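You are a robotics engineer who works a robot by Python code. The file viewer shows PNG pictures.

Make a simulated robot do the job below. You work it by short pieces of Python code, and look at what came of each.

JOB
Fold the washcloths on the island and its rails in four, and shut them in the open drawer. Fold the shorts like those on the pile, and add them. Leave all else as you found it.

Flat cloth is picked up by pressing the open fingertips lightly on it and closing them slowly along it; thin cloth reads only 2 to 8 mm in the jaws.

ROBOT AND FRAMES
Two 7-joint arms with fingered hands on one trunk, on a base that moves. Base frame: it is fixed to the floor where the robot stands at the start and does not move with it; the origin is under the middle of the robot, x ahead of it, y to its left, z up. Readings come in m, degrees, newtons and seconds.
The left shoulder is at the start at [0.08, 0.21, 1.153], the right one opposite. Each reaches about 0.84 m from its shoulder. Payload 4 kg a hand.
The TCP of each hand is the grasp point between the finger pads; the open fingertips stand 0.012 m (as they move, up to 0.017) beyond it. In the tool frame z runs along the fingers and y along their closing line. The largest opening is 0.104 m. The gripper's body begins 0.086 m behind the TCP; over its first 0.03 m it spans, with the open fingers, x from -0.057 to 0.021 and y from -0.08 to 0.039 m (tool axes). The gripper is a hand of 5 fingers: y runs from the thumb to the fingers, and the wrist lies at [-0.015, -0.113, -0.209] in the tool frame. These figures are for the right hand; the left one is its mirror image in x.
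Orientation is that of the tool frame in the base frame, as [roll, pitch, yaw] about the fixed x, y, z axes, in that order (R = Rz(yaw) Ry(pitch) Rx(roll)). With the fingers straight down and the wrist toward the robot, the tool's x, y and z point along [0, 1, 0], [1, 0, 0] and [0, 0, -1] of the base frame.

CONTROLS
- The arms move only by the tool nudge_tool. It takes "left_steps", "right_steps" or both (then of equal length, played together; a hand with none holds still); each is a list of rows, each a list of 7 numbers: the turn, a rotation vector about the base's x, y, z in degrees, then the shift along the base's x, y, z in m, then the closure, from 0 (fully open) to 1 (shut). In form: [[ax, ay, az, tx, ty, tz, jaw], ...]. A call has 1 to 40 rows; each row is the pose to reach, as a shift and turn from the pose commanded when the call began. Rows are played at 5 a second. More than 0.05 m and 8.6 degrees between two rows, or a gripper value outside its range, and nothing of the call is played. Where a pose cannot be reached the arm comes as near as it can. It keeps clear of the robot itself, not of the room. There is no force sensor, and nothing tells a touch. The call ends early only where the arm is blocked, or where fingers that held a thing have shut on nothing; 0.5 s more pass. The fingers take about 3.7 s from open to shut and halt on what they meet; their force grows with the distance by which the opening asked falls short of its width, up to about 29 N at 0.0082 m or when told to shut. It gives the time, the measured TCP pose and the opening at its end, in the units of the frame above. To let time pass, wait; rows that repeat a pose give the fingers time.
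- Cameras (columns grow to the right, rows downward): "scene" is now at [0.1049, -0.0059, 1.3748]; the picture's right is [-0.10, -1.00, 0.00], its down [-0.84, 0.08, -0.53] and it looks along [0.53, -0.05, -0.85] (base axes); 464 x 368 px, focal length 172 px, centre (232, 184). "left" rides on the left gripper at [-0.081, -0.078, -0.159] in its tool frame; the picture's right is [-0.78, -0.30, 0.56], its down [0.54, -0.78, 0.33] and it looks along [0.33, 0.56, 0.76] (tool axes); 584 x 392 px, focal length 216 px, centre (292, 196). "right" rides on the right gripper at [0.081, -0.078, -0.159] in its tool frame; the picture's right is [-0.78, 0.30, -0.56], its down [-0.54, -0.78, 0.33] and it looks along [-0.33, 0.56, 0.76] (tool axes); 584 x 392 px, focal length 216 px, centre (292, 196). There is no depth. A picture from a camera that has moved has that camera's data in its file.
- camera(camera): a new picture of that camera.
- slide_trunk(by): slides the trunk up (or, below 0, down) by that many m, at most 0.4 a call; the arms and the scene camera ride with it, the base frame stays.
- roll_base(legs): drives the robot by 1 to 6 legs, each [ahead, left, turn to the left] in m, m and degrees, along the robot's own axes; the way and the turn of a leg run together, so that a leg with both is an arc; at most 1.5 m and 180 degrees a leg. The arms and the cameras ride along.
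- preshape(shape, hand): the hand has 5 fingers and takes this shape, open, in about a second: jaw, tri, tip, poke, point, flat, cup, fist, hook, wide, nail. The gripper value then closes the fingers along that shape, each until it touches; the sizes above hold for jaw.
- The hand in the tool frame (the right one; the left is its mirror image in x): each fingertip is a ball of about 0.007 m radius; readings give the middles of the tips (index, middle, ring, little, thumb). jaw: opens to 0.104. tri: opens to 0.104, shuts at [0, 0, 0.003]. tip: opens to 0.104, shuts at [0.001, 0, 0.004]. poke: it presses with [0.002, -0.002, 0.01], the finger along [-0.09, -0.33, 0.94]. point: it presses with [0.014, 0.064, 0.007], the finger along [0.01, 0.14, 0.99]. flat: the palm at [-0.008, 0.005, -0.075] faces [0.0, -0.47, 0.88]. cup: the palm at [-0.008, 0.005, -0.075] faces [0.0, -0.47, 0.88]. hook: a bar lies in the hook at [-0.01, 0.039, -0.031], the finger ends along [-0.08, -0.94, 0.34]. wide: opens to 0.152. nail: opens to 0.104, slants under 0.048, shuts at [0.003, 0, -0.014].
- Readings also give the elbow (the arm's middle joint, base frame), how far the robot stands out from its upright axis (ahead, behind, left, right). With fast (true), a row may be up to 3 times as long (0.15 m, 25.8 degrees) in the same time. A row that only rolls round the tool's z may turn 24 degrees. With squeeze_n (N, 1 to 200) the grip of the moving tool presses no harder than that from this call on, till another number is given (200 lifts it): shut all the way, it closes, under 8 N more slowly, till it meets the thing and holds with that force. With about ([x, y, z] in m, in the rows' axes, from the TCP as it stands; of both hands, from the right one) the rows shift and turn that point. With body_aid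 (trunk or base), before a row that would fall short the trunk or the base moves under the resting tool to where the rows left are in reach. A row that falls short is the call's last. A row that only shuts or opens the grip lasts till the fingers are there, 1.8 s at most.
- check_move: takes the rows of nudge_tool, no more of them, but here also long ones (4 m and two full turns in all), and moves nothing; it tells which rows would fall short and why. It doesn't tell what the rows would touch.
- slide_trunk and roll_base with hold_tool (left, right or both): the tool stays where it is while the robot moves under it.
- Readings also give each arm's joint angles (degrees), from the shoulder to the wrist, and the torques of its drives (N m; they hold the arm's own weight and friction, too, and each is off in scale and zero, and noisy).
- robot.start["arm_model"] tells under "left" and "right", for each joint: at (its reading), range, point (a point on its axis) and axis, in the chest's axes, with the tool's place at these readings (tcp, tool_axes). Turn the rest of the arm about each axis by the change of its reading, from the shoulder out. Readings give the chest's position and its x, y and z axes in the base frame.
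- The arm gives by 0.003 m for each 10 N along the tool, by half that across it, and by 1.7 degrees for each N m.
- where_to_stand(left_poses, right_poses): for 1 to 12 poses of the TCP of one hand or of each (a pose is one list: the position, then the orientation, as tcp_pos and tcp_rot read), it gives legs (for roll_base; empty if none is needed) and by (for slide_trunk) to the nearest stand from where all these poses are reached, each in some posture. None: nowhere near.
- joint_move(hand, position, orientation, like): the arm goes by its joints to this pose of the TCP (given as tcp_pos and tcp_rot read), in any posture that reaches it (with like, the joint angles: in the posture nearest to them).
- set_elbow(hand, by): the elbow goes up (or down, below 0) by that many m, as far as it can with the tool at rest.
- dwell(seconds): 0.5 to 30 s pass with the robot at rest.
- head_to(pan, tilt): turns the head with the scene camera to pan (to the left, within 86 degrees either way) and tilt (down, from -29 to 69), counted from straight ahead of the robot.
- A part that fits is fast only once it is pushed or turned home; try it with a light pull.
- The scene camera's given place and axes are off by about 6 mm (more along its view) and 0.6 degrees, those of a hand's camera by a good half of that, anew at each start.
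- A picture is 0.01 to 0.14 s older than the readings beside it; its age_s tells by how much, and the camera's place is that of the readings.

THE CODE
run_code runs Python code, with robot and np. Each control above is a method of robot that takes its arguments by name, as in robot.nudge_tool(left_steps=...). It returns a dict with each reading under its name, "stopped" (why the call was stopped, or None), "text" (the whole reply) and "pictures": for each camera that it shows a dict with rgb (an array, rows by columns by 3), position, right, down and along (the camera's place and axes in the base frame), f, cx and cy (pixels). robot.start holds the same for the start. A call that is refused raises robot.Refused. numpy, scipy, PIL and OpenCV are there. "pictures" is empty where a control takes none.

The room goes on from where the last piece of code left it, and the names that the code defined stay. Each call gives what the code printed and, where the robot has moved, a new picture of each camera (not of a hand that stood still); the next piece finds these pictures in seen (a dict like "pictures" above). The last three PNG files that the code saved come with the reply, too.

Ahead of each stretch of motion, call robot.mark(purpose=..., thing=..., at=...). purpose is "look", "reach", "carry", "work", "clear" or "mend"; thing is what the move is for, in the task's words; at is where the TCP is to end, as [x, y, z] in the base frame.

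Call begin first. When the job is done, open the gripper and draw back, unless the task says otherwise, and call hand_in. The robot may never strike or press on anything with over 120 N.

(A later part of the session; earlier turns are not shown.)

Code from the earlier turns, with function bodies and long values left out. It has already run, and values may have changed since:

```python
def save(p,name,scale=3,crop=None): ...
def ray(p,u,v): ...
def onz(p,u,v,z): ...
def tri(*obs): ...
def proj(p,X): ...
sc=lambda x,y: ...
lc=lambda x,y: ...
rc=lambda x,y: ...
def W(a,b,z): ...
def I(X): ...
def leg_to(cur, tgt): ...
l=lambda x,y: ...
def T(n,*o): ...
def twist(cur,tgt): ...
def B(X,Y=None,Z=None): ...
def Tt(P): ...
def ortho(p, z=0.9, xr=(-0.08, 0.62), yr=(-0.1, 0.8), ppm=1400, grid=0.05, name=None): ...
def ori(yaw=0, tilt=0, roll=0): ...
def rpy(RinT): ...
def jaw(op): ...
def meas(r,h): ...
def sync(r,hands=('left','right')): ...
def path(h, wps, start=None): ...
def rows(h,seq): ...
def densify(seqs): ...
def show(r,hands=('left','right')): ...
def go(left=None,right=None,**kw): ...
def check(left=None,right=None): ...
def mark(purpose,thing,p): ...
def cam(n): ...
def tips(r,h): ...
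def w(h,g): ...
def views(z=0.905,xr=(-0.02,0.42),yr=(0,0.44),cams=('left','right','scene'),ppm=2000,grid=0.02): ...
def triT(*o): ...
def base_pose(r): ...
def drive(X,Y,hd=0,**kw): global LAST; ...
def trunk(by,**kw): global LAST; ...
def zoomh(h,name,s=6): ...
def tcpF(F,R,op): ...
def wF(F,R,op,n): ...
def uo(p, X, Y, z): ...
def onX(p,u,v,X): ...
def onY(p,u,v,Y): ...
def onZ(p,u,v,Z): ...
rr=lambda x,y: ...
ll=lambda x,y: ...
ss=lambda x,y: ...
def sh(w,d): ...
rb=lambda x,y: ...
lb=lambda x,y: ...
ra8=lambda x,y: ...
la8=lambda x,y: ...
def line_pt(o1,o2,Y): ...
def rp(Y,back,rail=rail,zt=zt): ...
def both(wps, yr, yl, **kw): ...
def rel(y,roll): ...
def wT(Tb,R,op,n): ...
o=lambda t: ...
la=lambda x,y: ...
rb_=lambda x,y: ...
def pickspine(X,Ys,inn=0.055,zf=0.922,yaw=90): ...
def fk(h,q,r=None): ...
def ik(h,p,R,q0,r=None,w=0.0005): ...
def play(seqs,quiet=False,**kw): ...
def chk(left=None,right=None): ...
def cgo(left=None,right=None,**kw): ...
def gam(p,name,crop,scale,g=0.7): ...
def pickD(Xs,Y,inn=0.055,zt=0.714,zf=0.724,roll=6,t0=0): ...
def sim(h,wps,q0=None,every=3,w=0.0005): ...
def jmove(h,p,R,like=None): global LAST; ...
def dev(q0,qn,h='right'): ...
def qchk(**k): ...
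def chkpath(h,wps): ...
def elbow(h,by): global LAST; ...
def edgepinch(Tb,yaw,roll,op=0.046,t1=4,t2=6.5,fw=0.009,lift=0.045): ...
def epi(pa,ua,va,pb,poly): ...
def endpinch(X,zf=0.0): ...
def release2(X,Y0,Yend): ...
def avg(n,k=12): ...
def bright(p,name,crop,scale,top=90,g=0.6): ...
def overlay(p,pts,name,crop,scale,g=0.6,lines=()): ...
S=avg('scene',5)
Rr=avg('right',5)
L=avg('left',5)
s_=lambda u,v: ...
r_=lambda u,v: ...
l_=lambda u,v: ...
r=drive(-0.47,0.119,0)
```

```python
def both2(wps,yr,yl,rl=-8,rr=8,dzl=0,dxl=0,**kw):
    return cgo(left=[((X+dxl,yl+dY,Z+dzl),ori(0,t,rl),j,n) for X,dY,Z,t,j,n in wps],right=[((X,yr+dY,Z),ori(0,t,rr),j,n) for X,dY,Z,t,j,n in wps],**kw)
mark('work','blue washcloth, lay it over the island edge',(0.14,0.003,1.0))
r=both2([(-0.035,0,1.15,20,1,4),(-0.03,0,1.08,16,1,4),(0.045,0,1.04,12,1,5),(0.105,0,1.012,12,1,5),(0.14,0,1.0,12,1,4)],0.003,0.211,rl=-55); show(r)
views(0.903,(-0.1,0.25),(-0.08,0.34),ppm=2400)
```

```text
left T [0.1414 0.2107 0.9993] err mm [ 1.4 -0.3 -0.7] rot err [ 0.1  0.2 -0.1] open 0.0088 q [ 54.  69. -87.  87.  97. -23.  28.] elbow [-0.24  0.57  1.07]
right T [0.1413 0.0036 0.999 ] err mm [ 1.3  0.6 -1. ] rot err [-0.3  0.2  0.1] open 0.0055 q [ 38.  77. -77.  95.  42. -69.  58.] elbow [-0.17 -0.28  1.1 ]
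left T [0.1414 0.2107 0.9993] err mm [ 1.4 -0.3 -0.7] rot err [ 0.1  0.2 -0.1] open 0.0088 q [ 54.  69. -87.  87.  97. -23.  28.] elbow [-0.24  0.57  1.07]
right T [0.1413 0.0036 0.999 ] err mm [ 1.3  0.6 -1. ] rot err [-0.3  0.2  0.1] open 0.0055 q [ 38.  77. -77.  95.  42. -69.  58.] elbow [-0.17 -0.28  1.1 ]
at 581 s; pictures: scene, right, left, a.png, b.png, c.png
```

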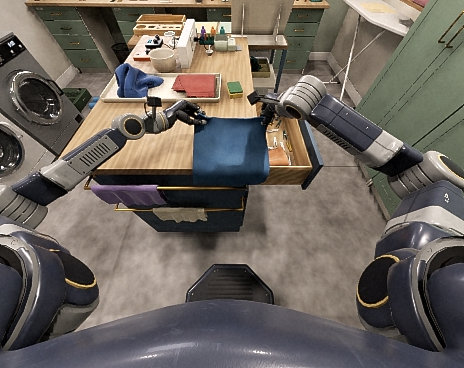

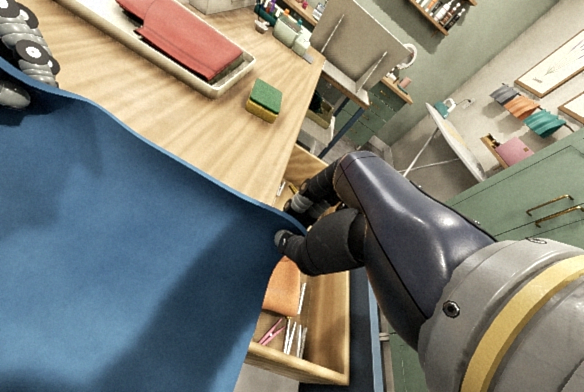

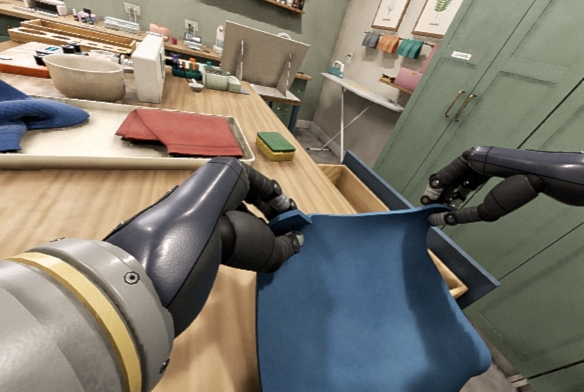

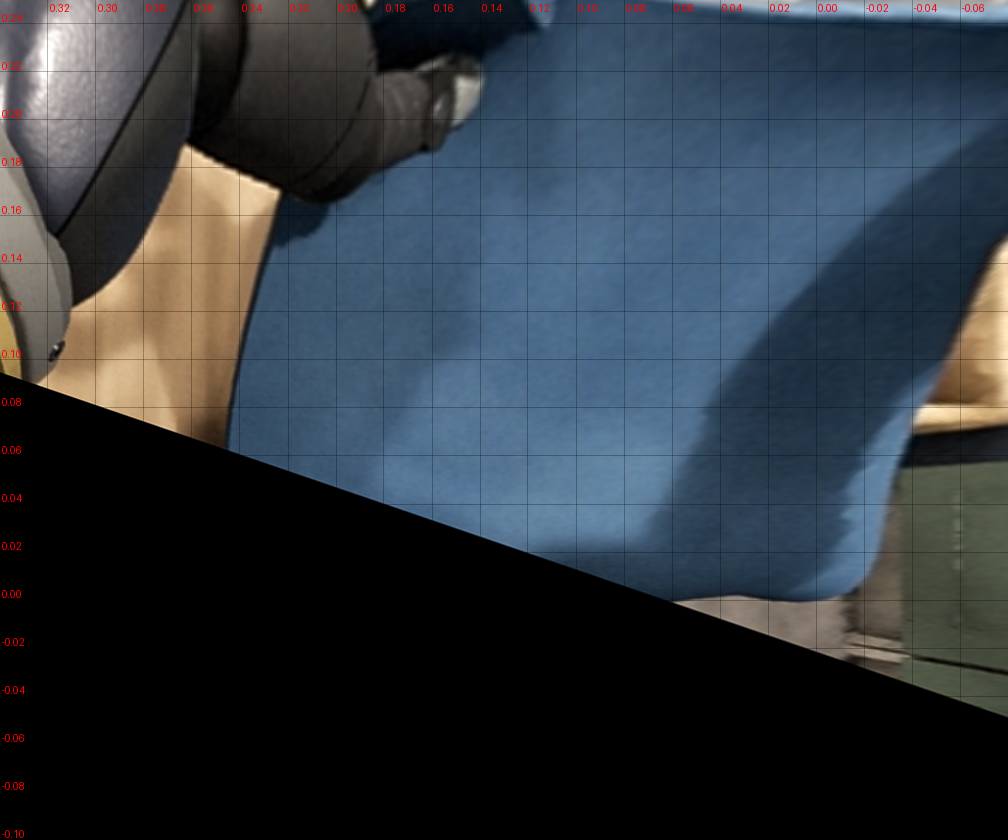

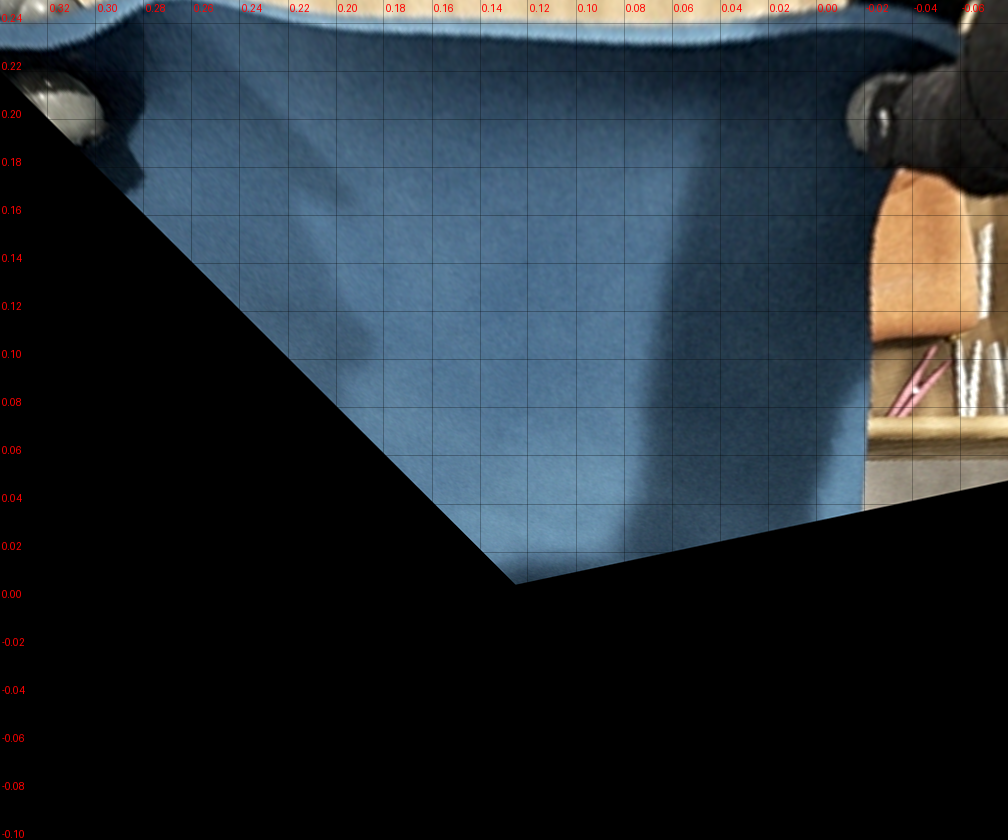

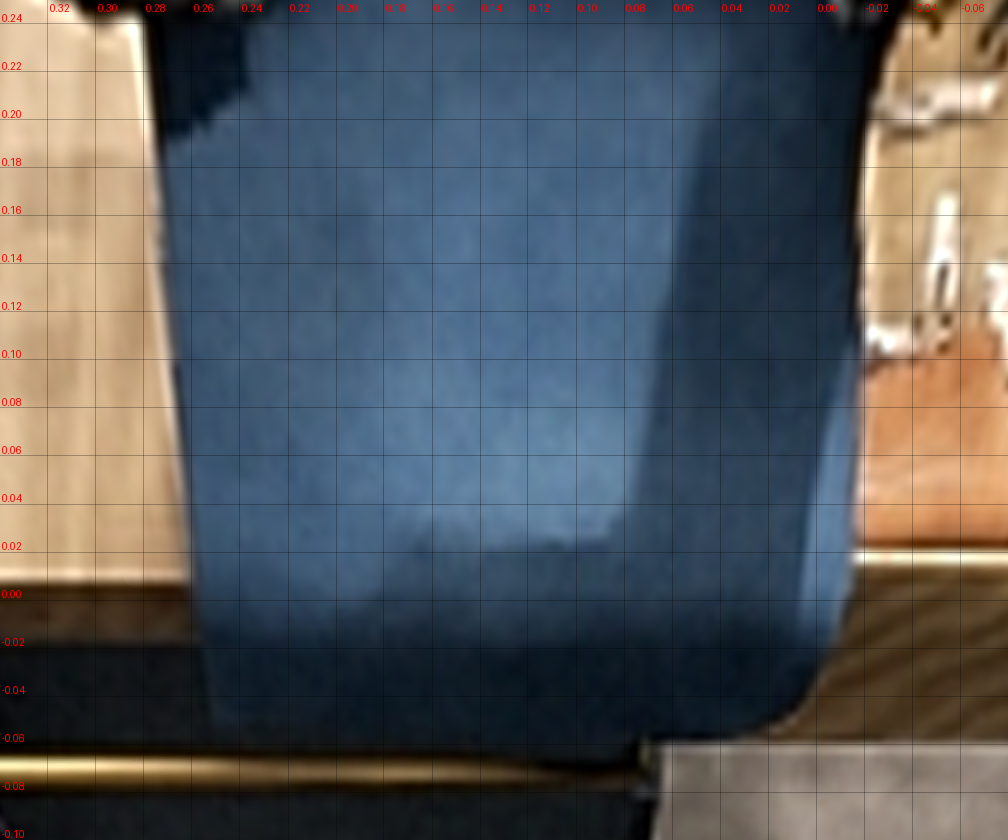

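```python
r=both2([(0.18,0,0.992,14,1,5)],0.003,0.211,rl=-55)
views(0.903,(-0.1,0.25),(-0.08,0.34),ppm=2400)
```

```text
left T [0.1816 0.2102 0.9911] err mm [ 1.6 -0.8 -0.9] rot err [-0.1  0.2  0. ] open 0.0088 q [ 47.  65. -81.  77. 102. -26.  16.] elbow [-0.22  0.54  1.05]
right T [0.1813 0.0034 0.9911] err mm [ 1.3  0.4 -0.9] rot err [-0.1  0.3  0.1] open 0.0055 q [ 35.  76. -77.  86.  41. -62.  55.] elbow [-0.16 -0.27  1.1 ]
at 583 s; pictures: scene, right, left, a.png, b.png, c.png
```

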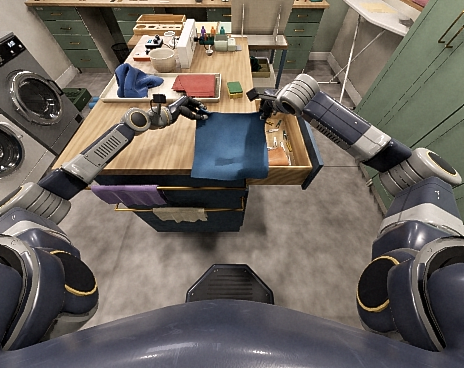

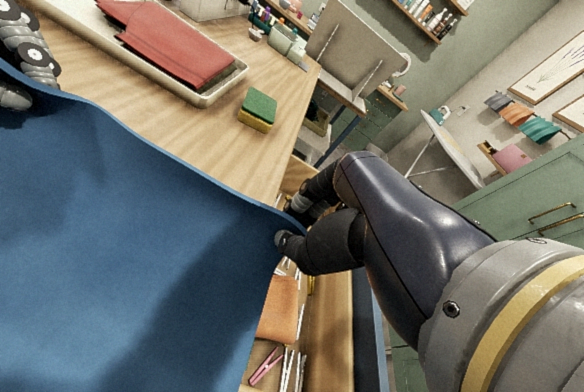

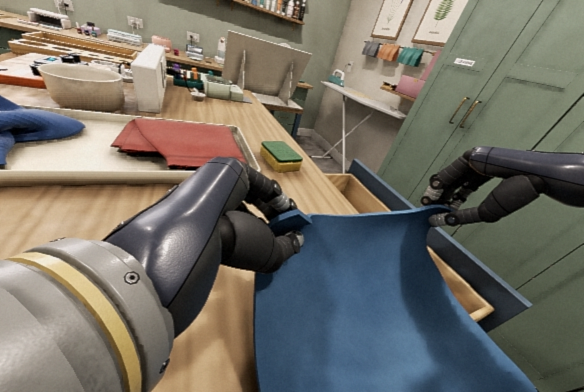

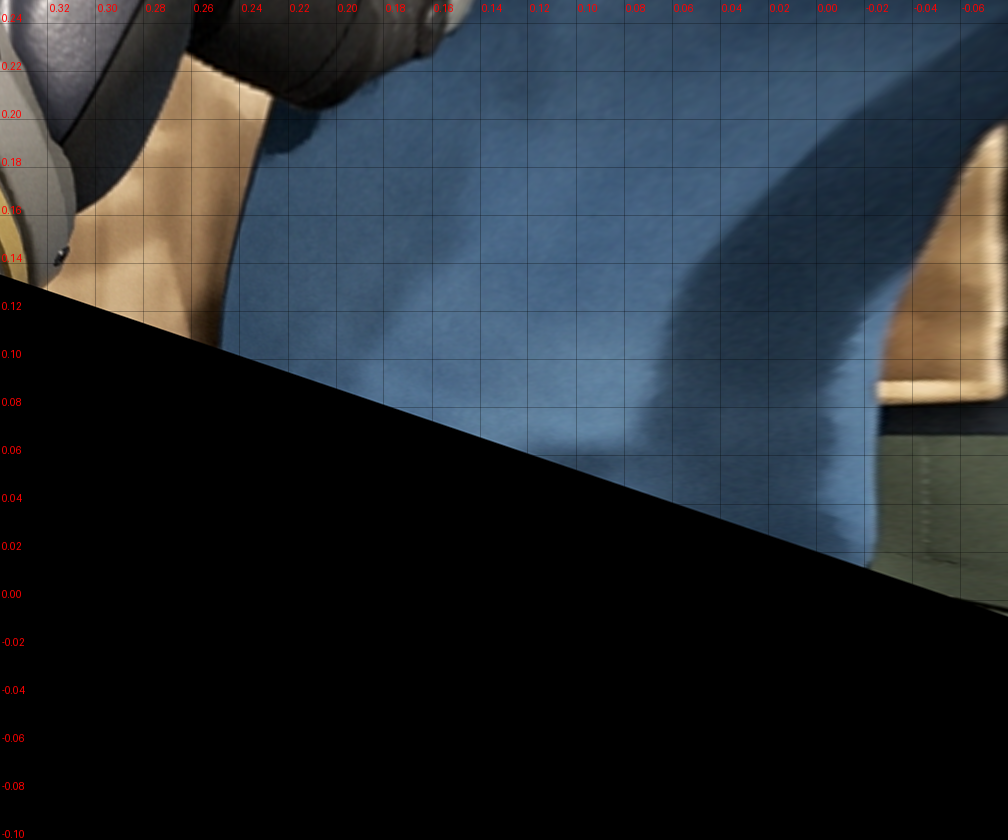

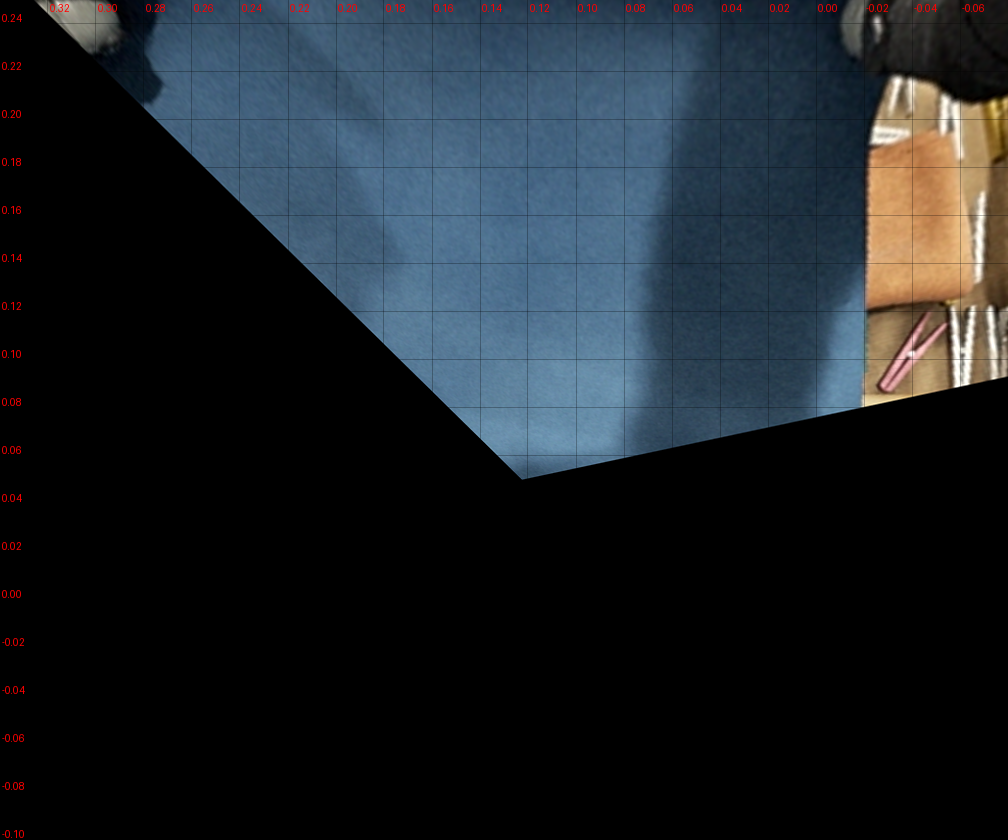

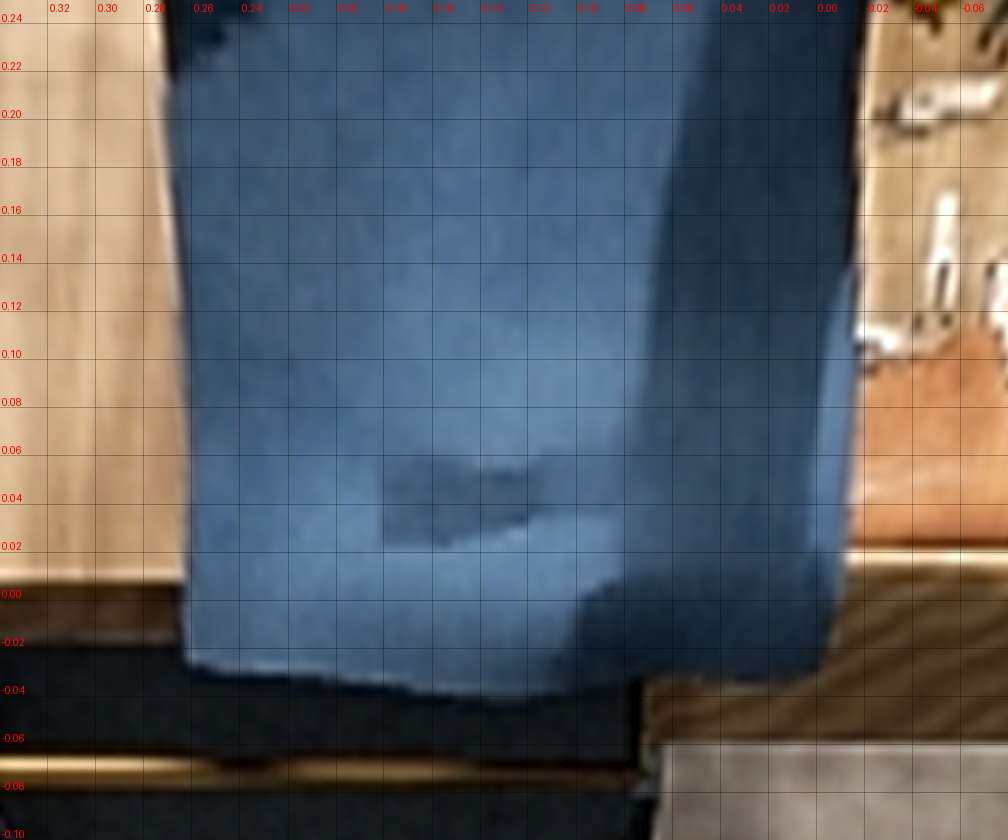

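```python
mark('work','blue washcloth, first fold',(0.02,0.003,0.935))
wl=[];wr=[]
for X,Z,t,dx,dz,rl,n in [(0.191,0.992,14,0,0,-55,2),(0.14,1.005,20,0.003,0,-55,4),(0.075,0.985,26,0.01,0.002,-52,5),(0.025,0.948,31,0.016,0.005,-50,5)]:
    wl.append(((X+dx,0.212,Z+dz),ori(0,min(t,27),rl),1,n)); wr.append(((X,0.003,Z),ori(0,t,8),1,n))
r=cgo(wl,wr); show(r)
views(0.905,(-0.1,0.25),(-0.08,0.34),ppm=2400)
```

```text
left T [0.0423 0.2112 0.9527] err mm [ 1.3 -0.8 -0.3] rot err [0.  0.2 0.2] open 0.0088 q [  77.   52. -103.  108.   64.  -12.   30.] elbow [-0.35  0.57  0.99]
right T [0.0256 0.0035 0.9476] err mm [ 0.6  0.5 -0.4] rot err [ 0.   0.1 -0.1] open 0.0055 q [  61.   54. -104.  125.   -8.  -65.   75.] elbow [-0.29 -0.31  1.  ]
left T [0.0423 0.2112 0.9527] err mm [ 1.3 -0.8 -0.3] rot err [0.  0.2 0.2] open 0.0088 q [  77.   52. -103.  108.   64.  -12.   30.] elbow [-0.35  0.57  0.99]
right T [0.0256 0.0035 0.9476] err mm [ 0.6  0.5 -0.4] rot err [ 0.   0.1 -0.1] open 0.0055 q [  61.   54. -104.  125.   -8.  -65.   75.] elbow [-0.29 -0.31  1.  ]
at 587 s; pictures: scene, right, left, a.png, b.png, c.png
```

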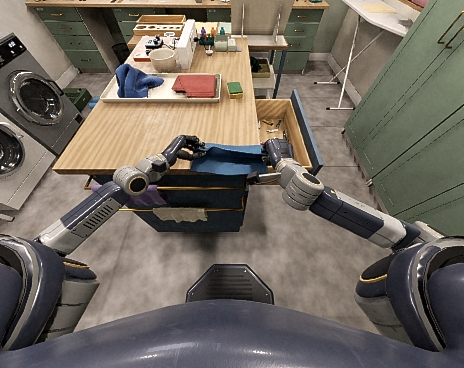

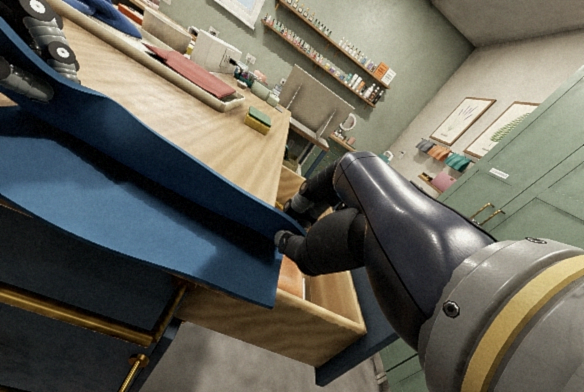

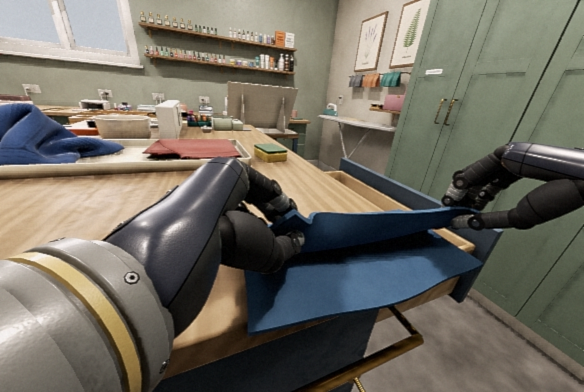

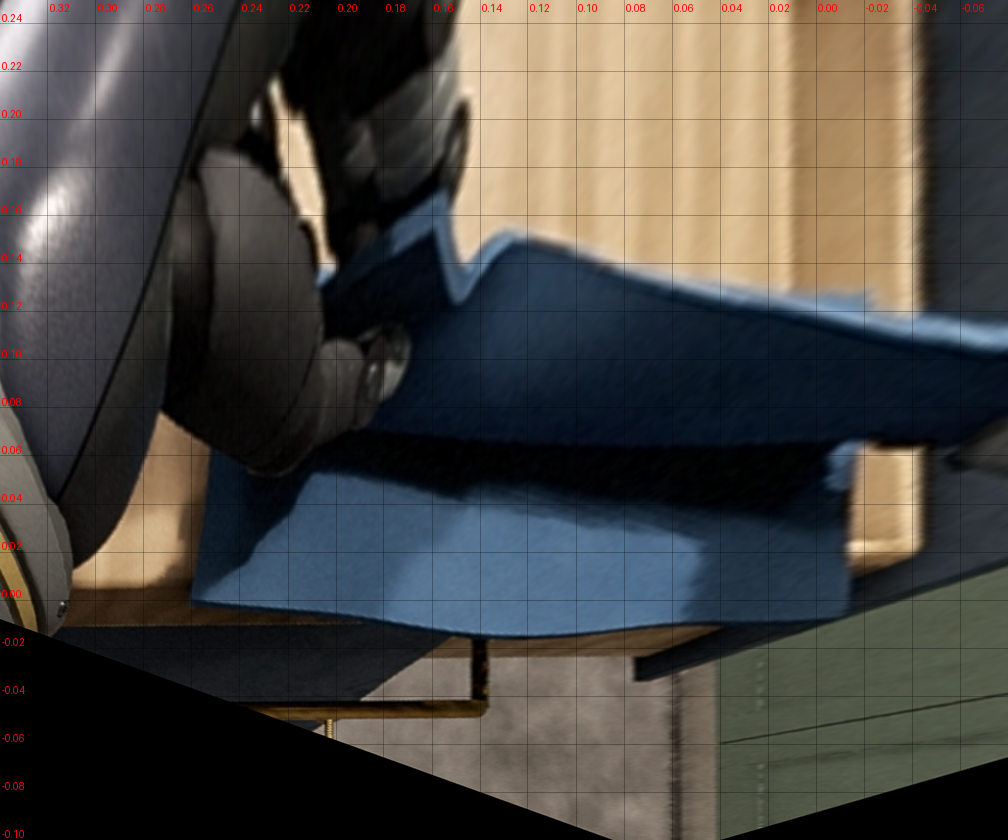

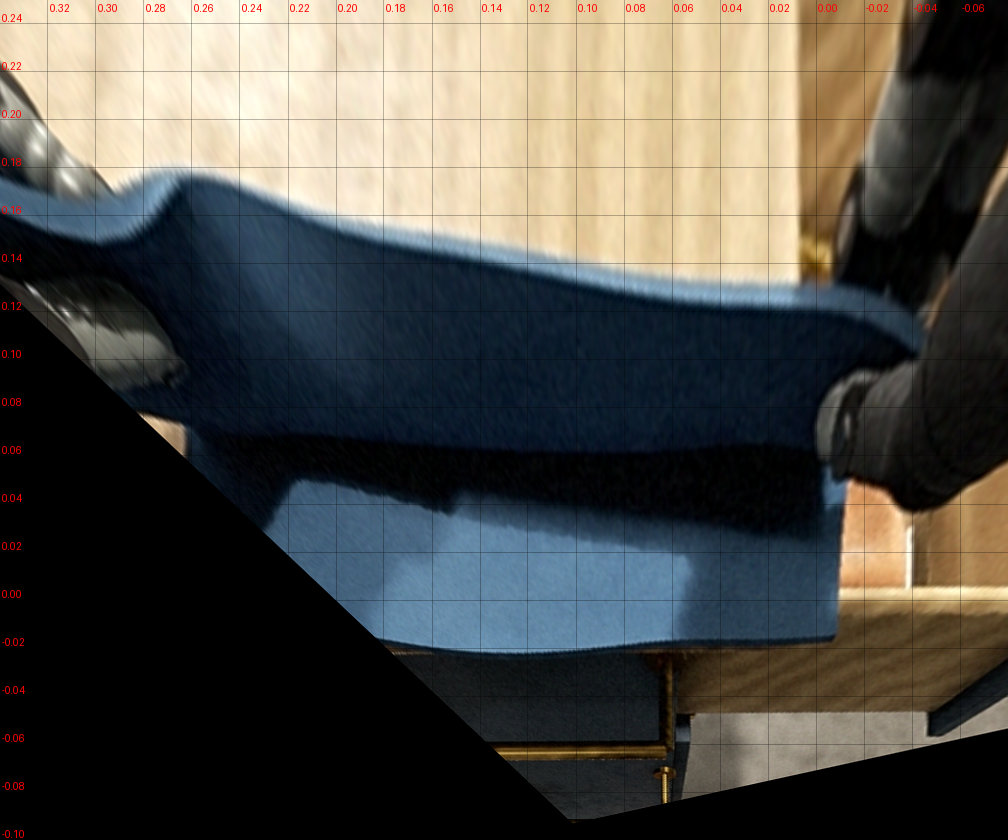

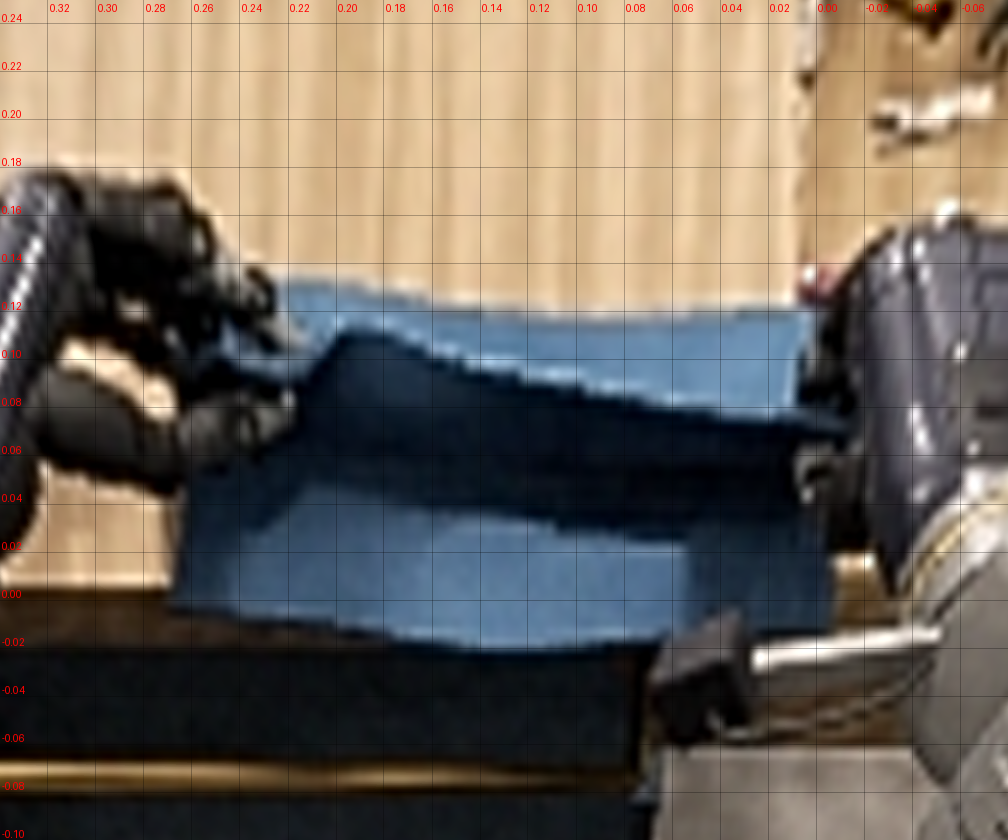

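```python
Rl=ori(0,27,-48); Rr_=ori(0,34,8)
r=cgo(left=[((0.031,0.221,0.934),Rl,1,4)],right=[((0.009,0.010,0.923),Rr_,1,4)])
print(tips(r,'left').round(3),tips(r,'right').round(3))
views(0.91,(-0.1,0.25),(-0.08,0.34),ppm=2400)
```

```text
left T [0.0317 0.2206 0.9339] err mm [ 0.7 -0.4 -0.1] rot err [-0.1  0.2 -0.4] open 0.009 q [  80.   53. -108.  108.   64.  -10.   28.] elbow [-0.36  0.57  1.  ]
right T [0.0104 0.0106 0.923 ] err mm [1.4 0.6 0. ] rot err [-0.   0.3 -0.2] open 0.0055 q [  66.   49. -115.  124.  -22.  -63.   79.] elbow [-0.31 -0.31  0.98]
[[0.041 0.213 0.941]
 [0.049 0.224 0.931]
 [0.05  0.237 0.921]
 [0.051 0.257 0.917]
 [0.028 0.22  0.932]] [[ 0.019  0.017  0.926]
 [ 0.021 -0.     0.924]
 [ 0.017 -0.017  0.923]
 [ 0.012 -0.034  0.932]
 [ 0.007  0.011  0.92 ]]
at 588 s; pictures: scene, right, left, a.png, b.png, c.png
```

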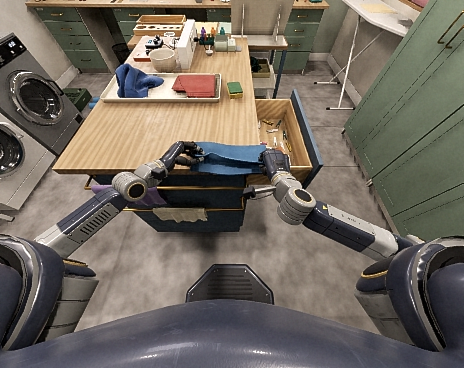

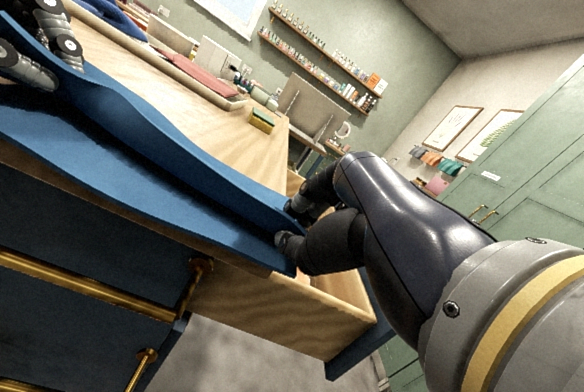

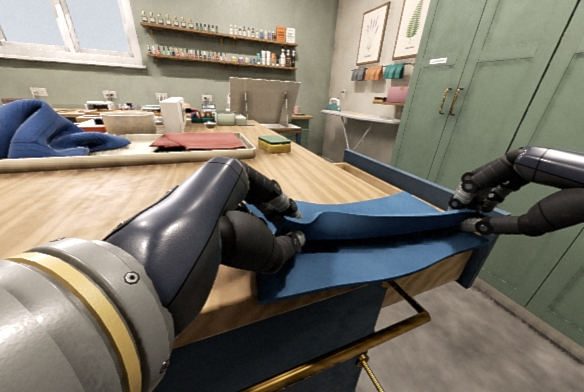

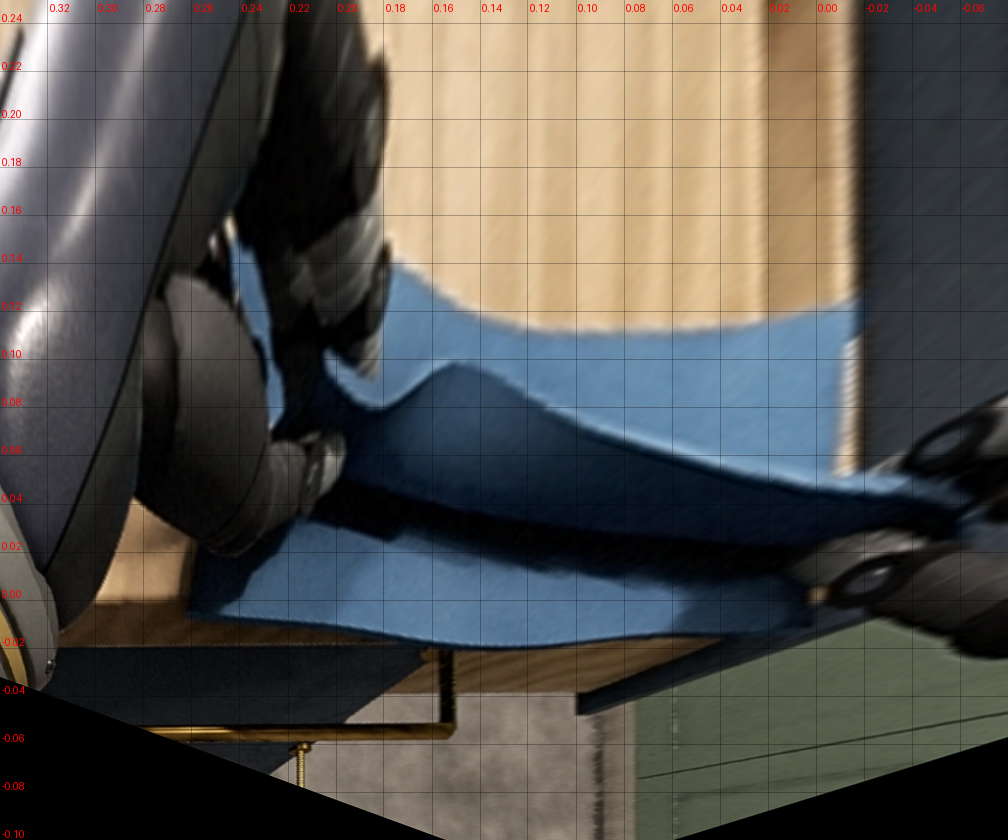

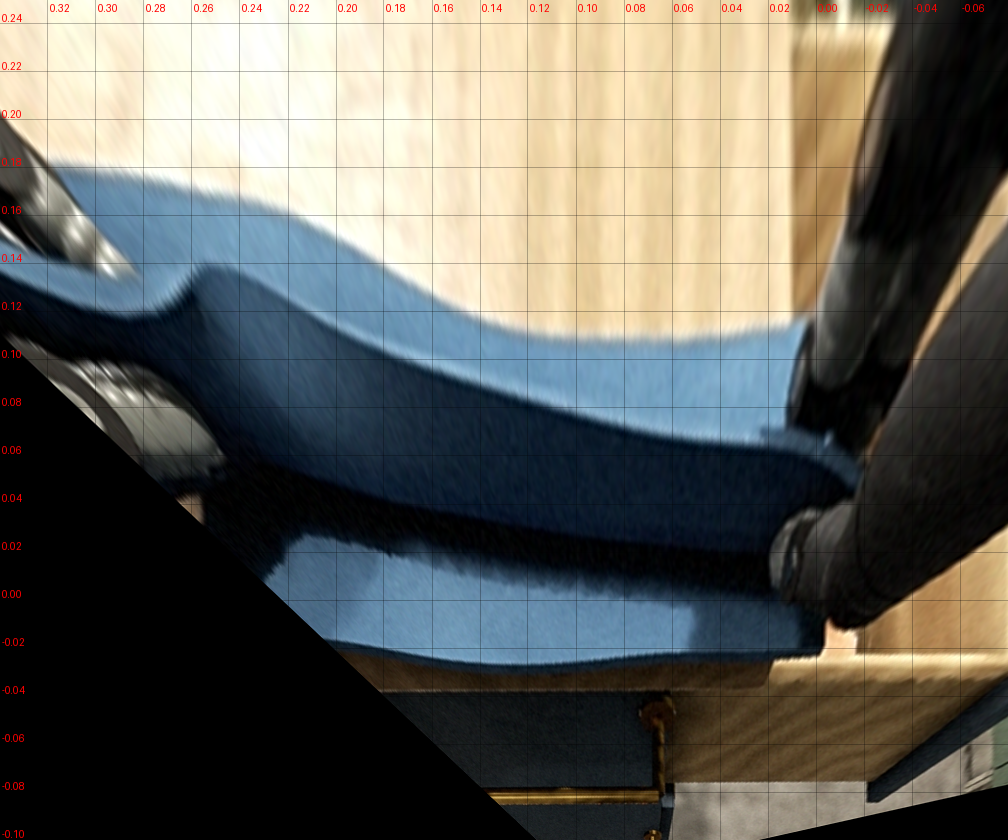

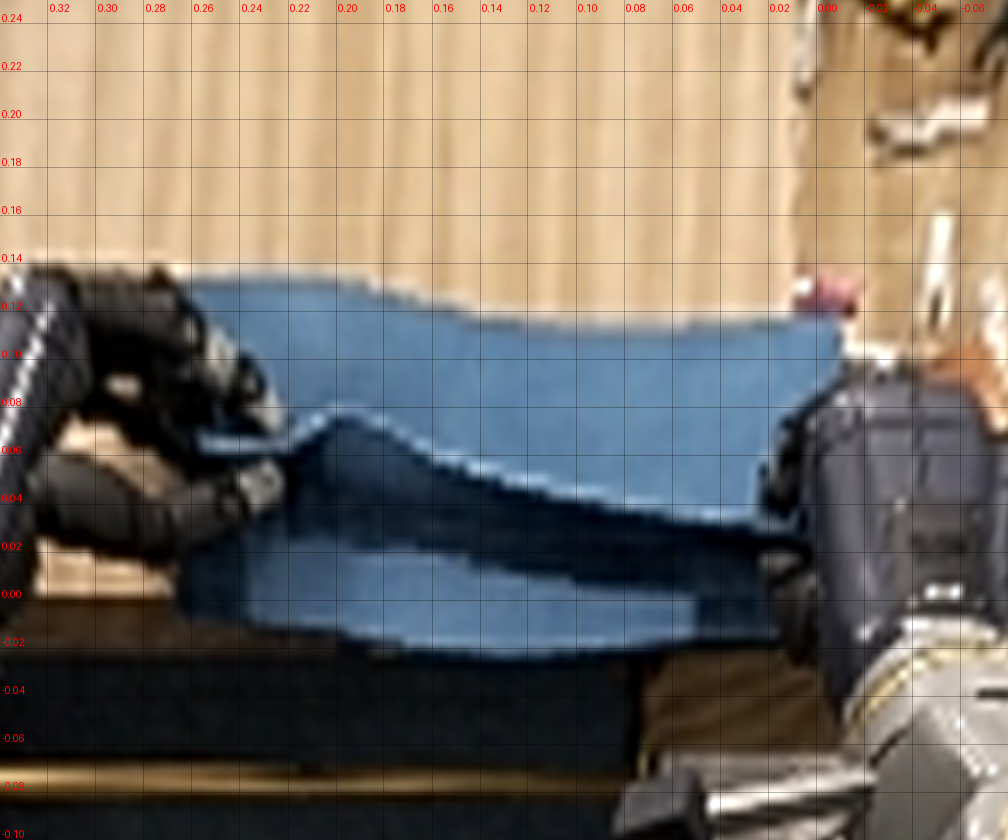

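```python
mark('clear','blue washcloth, first fold',(-0.06,0.0,0.98))
wl=[wT((0.024,0.222,0.930),Rl,0.02,3),wT((0.016,0.224,0.928),Rl,0.034,3),wT((-0.02,0.232,0.930),Rl,0.04,4),((-0.03,0.29,0.985),ori(0,20,-35),jaw(0.05),5),((0.0,0.41,1.03),ori(0,15,-12),jaw(0.05),7)]
wr=[wT((0.003,0.011,0.920),Rr_,0.02,3),wT((-0.003,0.011,0.920),Rr_,0.034,3),wT((-0.038,0.008,0.922),Rr_,0.04,4),((-0.025,-0.03,0.975),ori(20,32,5),jaw(0.05),5),((0.02,-0.07,0.985),ori(52,33,0),jaw(0.056),7)]
sim('right',wr+[((0.052,-0.07,0.95),ori(88,35,0),jaw(0.058),6)])
r=cgo(wl,wr); show(r)
views(0.908,(-0.1,0.25),(-0.08,0.34),ppm=2400)
```

```text
[0.02 0.01 0.93] [  64.   49. -112.  124.  -19.  -63.   78.] 0.0 elb [-0.31 -0.31  0.99] wr [-0.19 -0.03  1.04]
[0.02 0.01 0.94] [  64.   50. -111.  125.  -19.  -64.   77.] 0.0 elb [-0.3  -0.31  0.99] wr [-0.19 -0.03  1.04]
[-0.01  0.01  0.94] [  68.   49. -117.  129.  -22.  -66.   78.] 0.0 elb [-0.32 -0.31  0.99] wr [-0.22 -0.04  1.04]
[-0.02 -0.    0.95] [  74.   60. -117.  133.  -13.  -55.   78.] 0.0 elb [-0.33 -0.35  1.03] wr [-0.22 -0.07  1.06]
[-0.02 -0.03  0.98] [  81.   80. -112.  132.    3.  -32.   77.] 0.0 elb [-0.36 -0.39  1.13] wr [-0.21 -0.13  1.09]
[-0.01 -0.05  0.98] [  83.   91. -112.  122.    6.   -5.   77.] 0.0 elb [-0.37 -0.39  1.19] wr [-0.17 -0.19  1.1 ]
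[ 0.01 -0.07  0.98] [  78.   96. -112.  108.    5.   18.   77.] 0.0 elb [-0.35 -0.38  1.22] wr [-0.12 -0.23  1.1 ]
[ 0.03 -0.07  0.98] [  68.   95. -114.   90.    2.   42.   76.] 0.0 elb [-0.3  -0.37  1.21] wr [-0.05 -0.27  1.09]
[ 0.05 -0.07  0.95] [  55.   89. -115.   66.   -1.   68.   72.] 0.0 elb [-0.23 -0.35  1.18] wr [ 0.04 -0.28  1.06]
[ 0.05 -0.07  0.95] [  50.   88. -115.   59.   -2.   76.   71.] 0.0 elb [-0.21 -0.33  1.17] wr [ 0.06 -0.28  1.06]
left T [0.0014 0.4092 1.0295] err mm [ 1.4 -0.8 -0.5] rot err [-0.1  0.1 -0.2] open 0.0493 q [ 91.  82. -80. 120.  71. -52.  36.] elbow [-0.41  0.63  1.13]
right T [ 0.0212 -0.0694  0.9846] err mm [ 1.2  0.6 -0.4] rot err [ 0.1  0.2 -0.2] open 0.0545 q [  76.   98. -113.  104.    8.   24.   74.] elbow [-0.33 -0.38  1.22]
left T [0.0014 0.4092 1.0295] err mm [ 1.4 -0.8 -0.5] rot err [-0.1  0.1 -0.2] open 0.0493 q [ 91.  82. -80. 120.  71. -52.  36.] elbow [-0.41  0.63  1.13]
right T [ 0.0212 -0.0694  0.9846] err mm [ 1.2  0.6 -0.4] rot err [ 0.1  0.2 -0.2] open 0.0545 q [  76.   98. -113.  104.    8.   24.   74.] elbow [-0.33 -0.38  1.22]
at 593 s; pictures: scene, right, left, a.png, b.png, c.png
```

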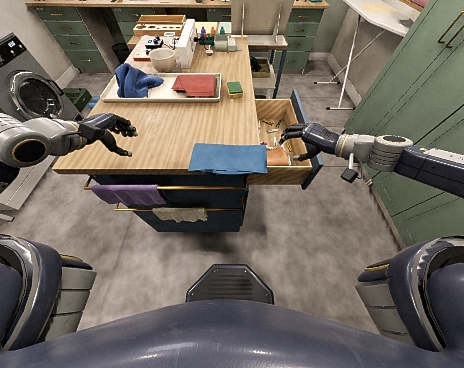

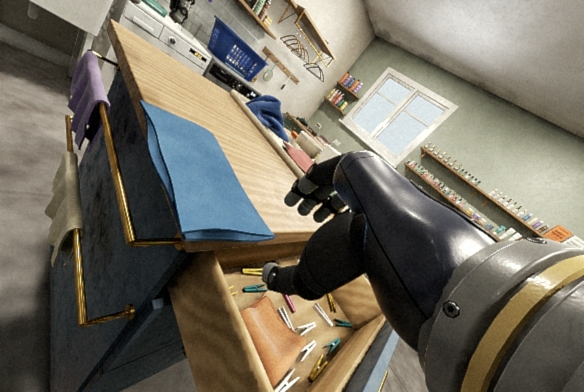

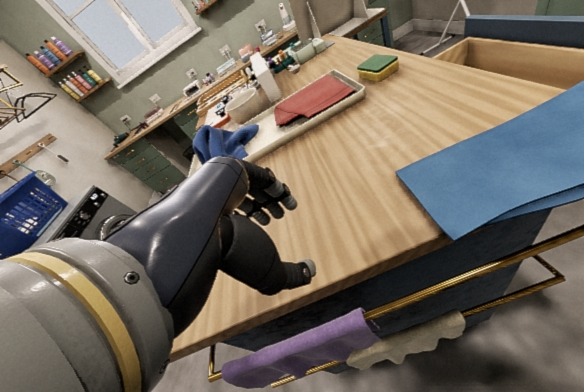

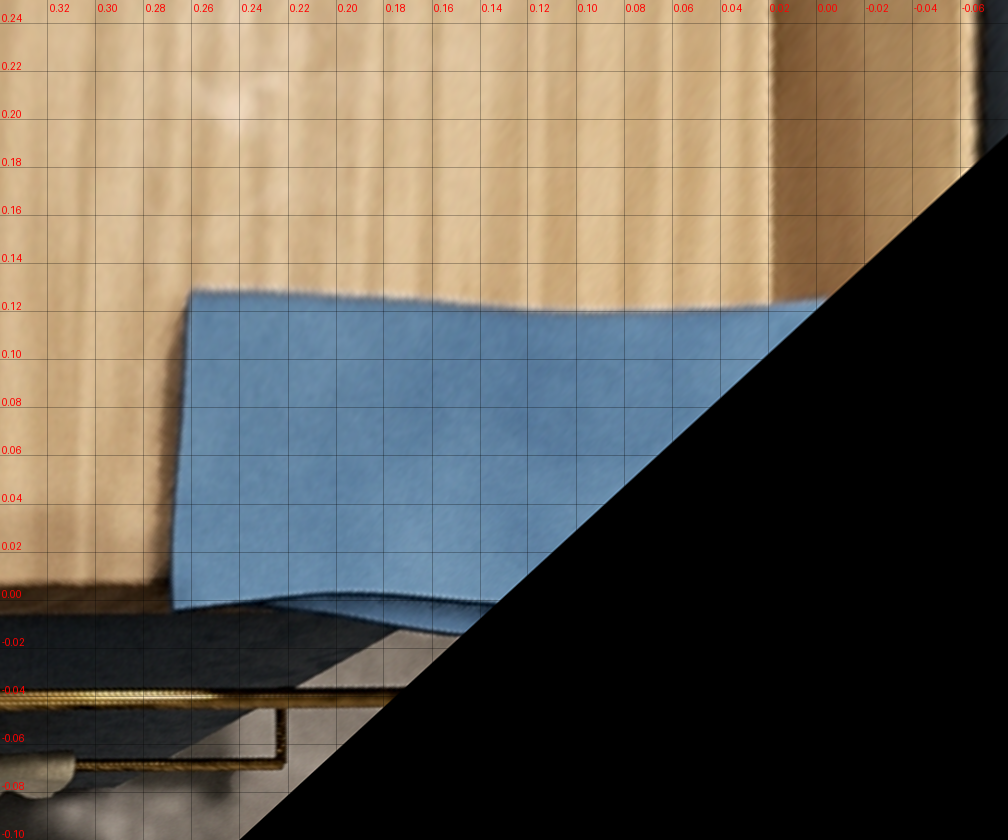

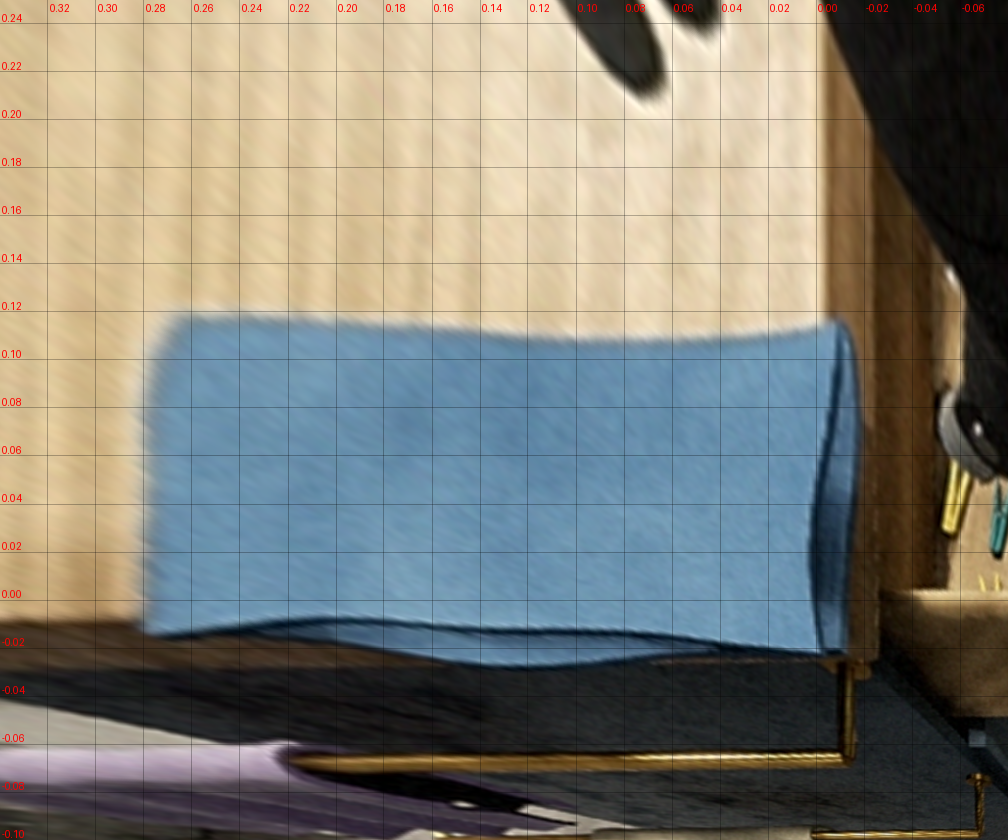

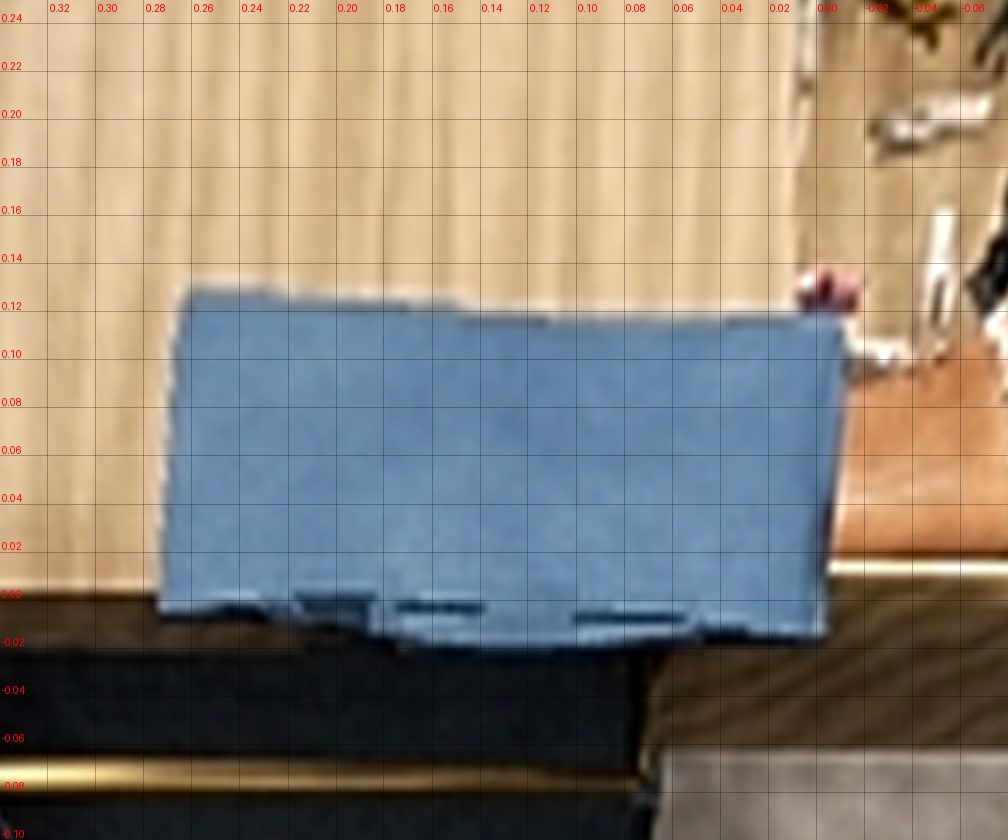

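```python
Xc=0.052
app,cl=endpinch(Xc)
arc=[((Xc+0.002,0.06,0.99),ori(90,22,0),1,4),((Xc+0.005,0.125,1.0),ori(90,8,0),1,4),((Xc+0.008,0.185,0.98),ori(90,-5,0),1,4),((Xc+0.01,0.225,0.943),ori(90,-14,0),1,4)]
hov=[((Xc,-0.07,0.95),ori(88,35,0),jaw(0.058),6)]
sim('right',hov+app+cl+arc+release2(Xc+0.01,0.245,0.285),every=6)
print(chk(None,hov+app+cl+arc))
```

```text
[ 0.05 -0.07  0.95] [  50.   89. -117.   59.    0.   76.   70.] 0.0 elb [-0.21 -0.33  1.18] wr [ 0.06 -0.28  1.06]
[ 0.05 -0.    0.9 ] [  43.   81. -117.   58.    0.   71.   66.] 0.0 elb [-0.19 -0.31  1.14] wr [ 0.07 -0.22  1.  ]
[0.05 0.01 0.9 ] [  42.   81. -117.   59.    0.   68.   66.] 0.0 elb [-0.18 -0.3   1.14] wr [ 0.07 -0.21  1.  ]
[0.05 0.   0.91] [  43.   82. -117.   59.    0.   69.   66.] 0.0 elb [-0.18 -0.31  1.14] wr [ 0.07 -0.21  1.  ]
[0.05 0.   0.92] [  43.   83. -117.   60.    0.   69.   67.] 0.0 elb [-0.18 -0.31  1.15] wr [ 0.07 -0.21  1.01]
[0.05 0.04 0.97] [  40.   97. -116.   70.   -0.   59.   79.] 0.0 elb [-0.18 -0.3   1.22] wr [ 0.07 -0.16  1.11]
[0.06 0.12 1.  ] [  19.  114. -125.   70.   -5.   50.  101.] 0.0 elb [-0.14 -0.19  1.31] wr [ 0.07 -0.02  1.19]
[0.06 0.21 0.96] [  -8.  112. -139.   55.  -15.   53.  120.] 0.0 elb [-0.12 -0.07  1.3 ] wr [0.08 0.13 1.18]
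[0.06 0.26 0.94] [ -19.  106. -142.   43.  -17.   56.  124.] 0.0 elb [-0.12 -0.01  1.27] wr [0.08 0.19 1.16]
[0.06 0.3  0.93] [ -22.  102. -140.   37.  -16.   55.  124.] 0.0 elb [-0.11  0.    1.25] wr [0.08 0.21 1.15]
[0.06 0.31 0.98] [ -18.  106. -136.   41.  -13.   53.  122.] 0.0 elb [-0.11 -0.02  1.27] wr [0.08 0.2  1.19]
[0.06 0.18 0.99] [  12.  110. -124.   66.   -7.   47.  104.] 0.0 elb [-0.12 -0.16  1.29] wr [0.08 0.03 1.18]
[0.06 0.16 0.98] [  17.  108. -122.   68.   -6.   47.   99.] 0.0 elb [-0.12 -0.19  1.28] wr [0.08 0.   1.16]
True
at 593 s; pictures: scene
```

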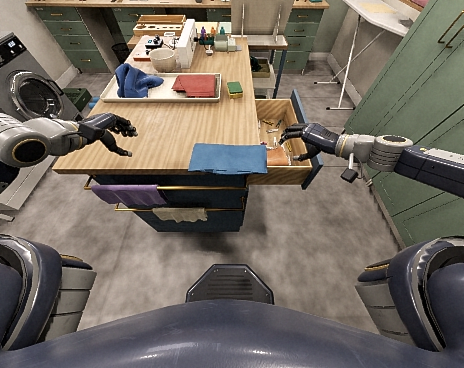

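```python
Rprev=avg('right',4)
mark('reach','blue washcloth, end of the strip',(Xc,0.0,0.905))
r=go(right=hov); 
Rr=avg('right',4); S=avg('scene',4)
gam(Rr,'r.png',(130,100,340,280),5.5,0.6); gam(Rprev,'r0.png',(150,180,300,270),7,0.6)
ortho(Rr,0.903,(-0.05,0.16),(-0.06,0.12),4500,0.01,'b.png');
```

```text
right T [ 0.0537 -0.0696  0.9491] err mm [ 1.7  0.4 -0.9] rot err [0.1 0.1 0.1] open 0.057 q [  50.   89. -116.   59.   -0.   76.   70.] elbow [-0.21 -0.33  1.18]
at 594 s; pictures: scene, right, r.png, r0.png, b.png
```

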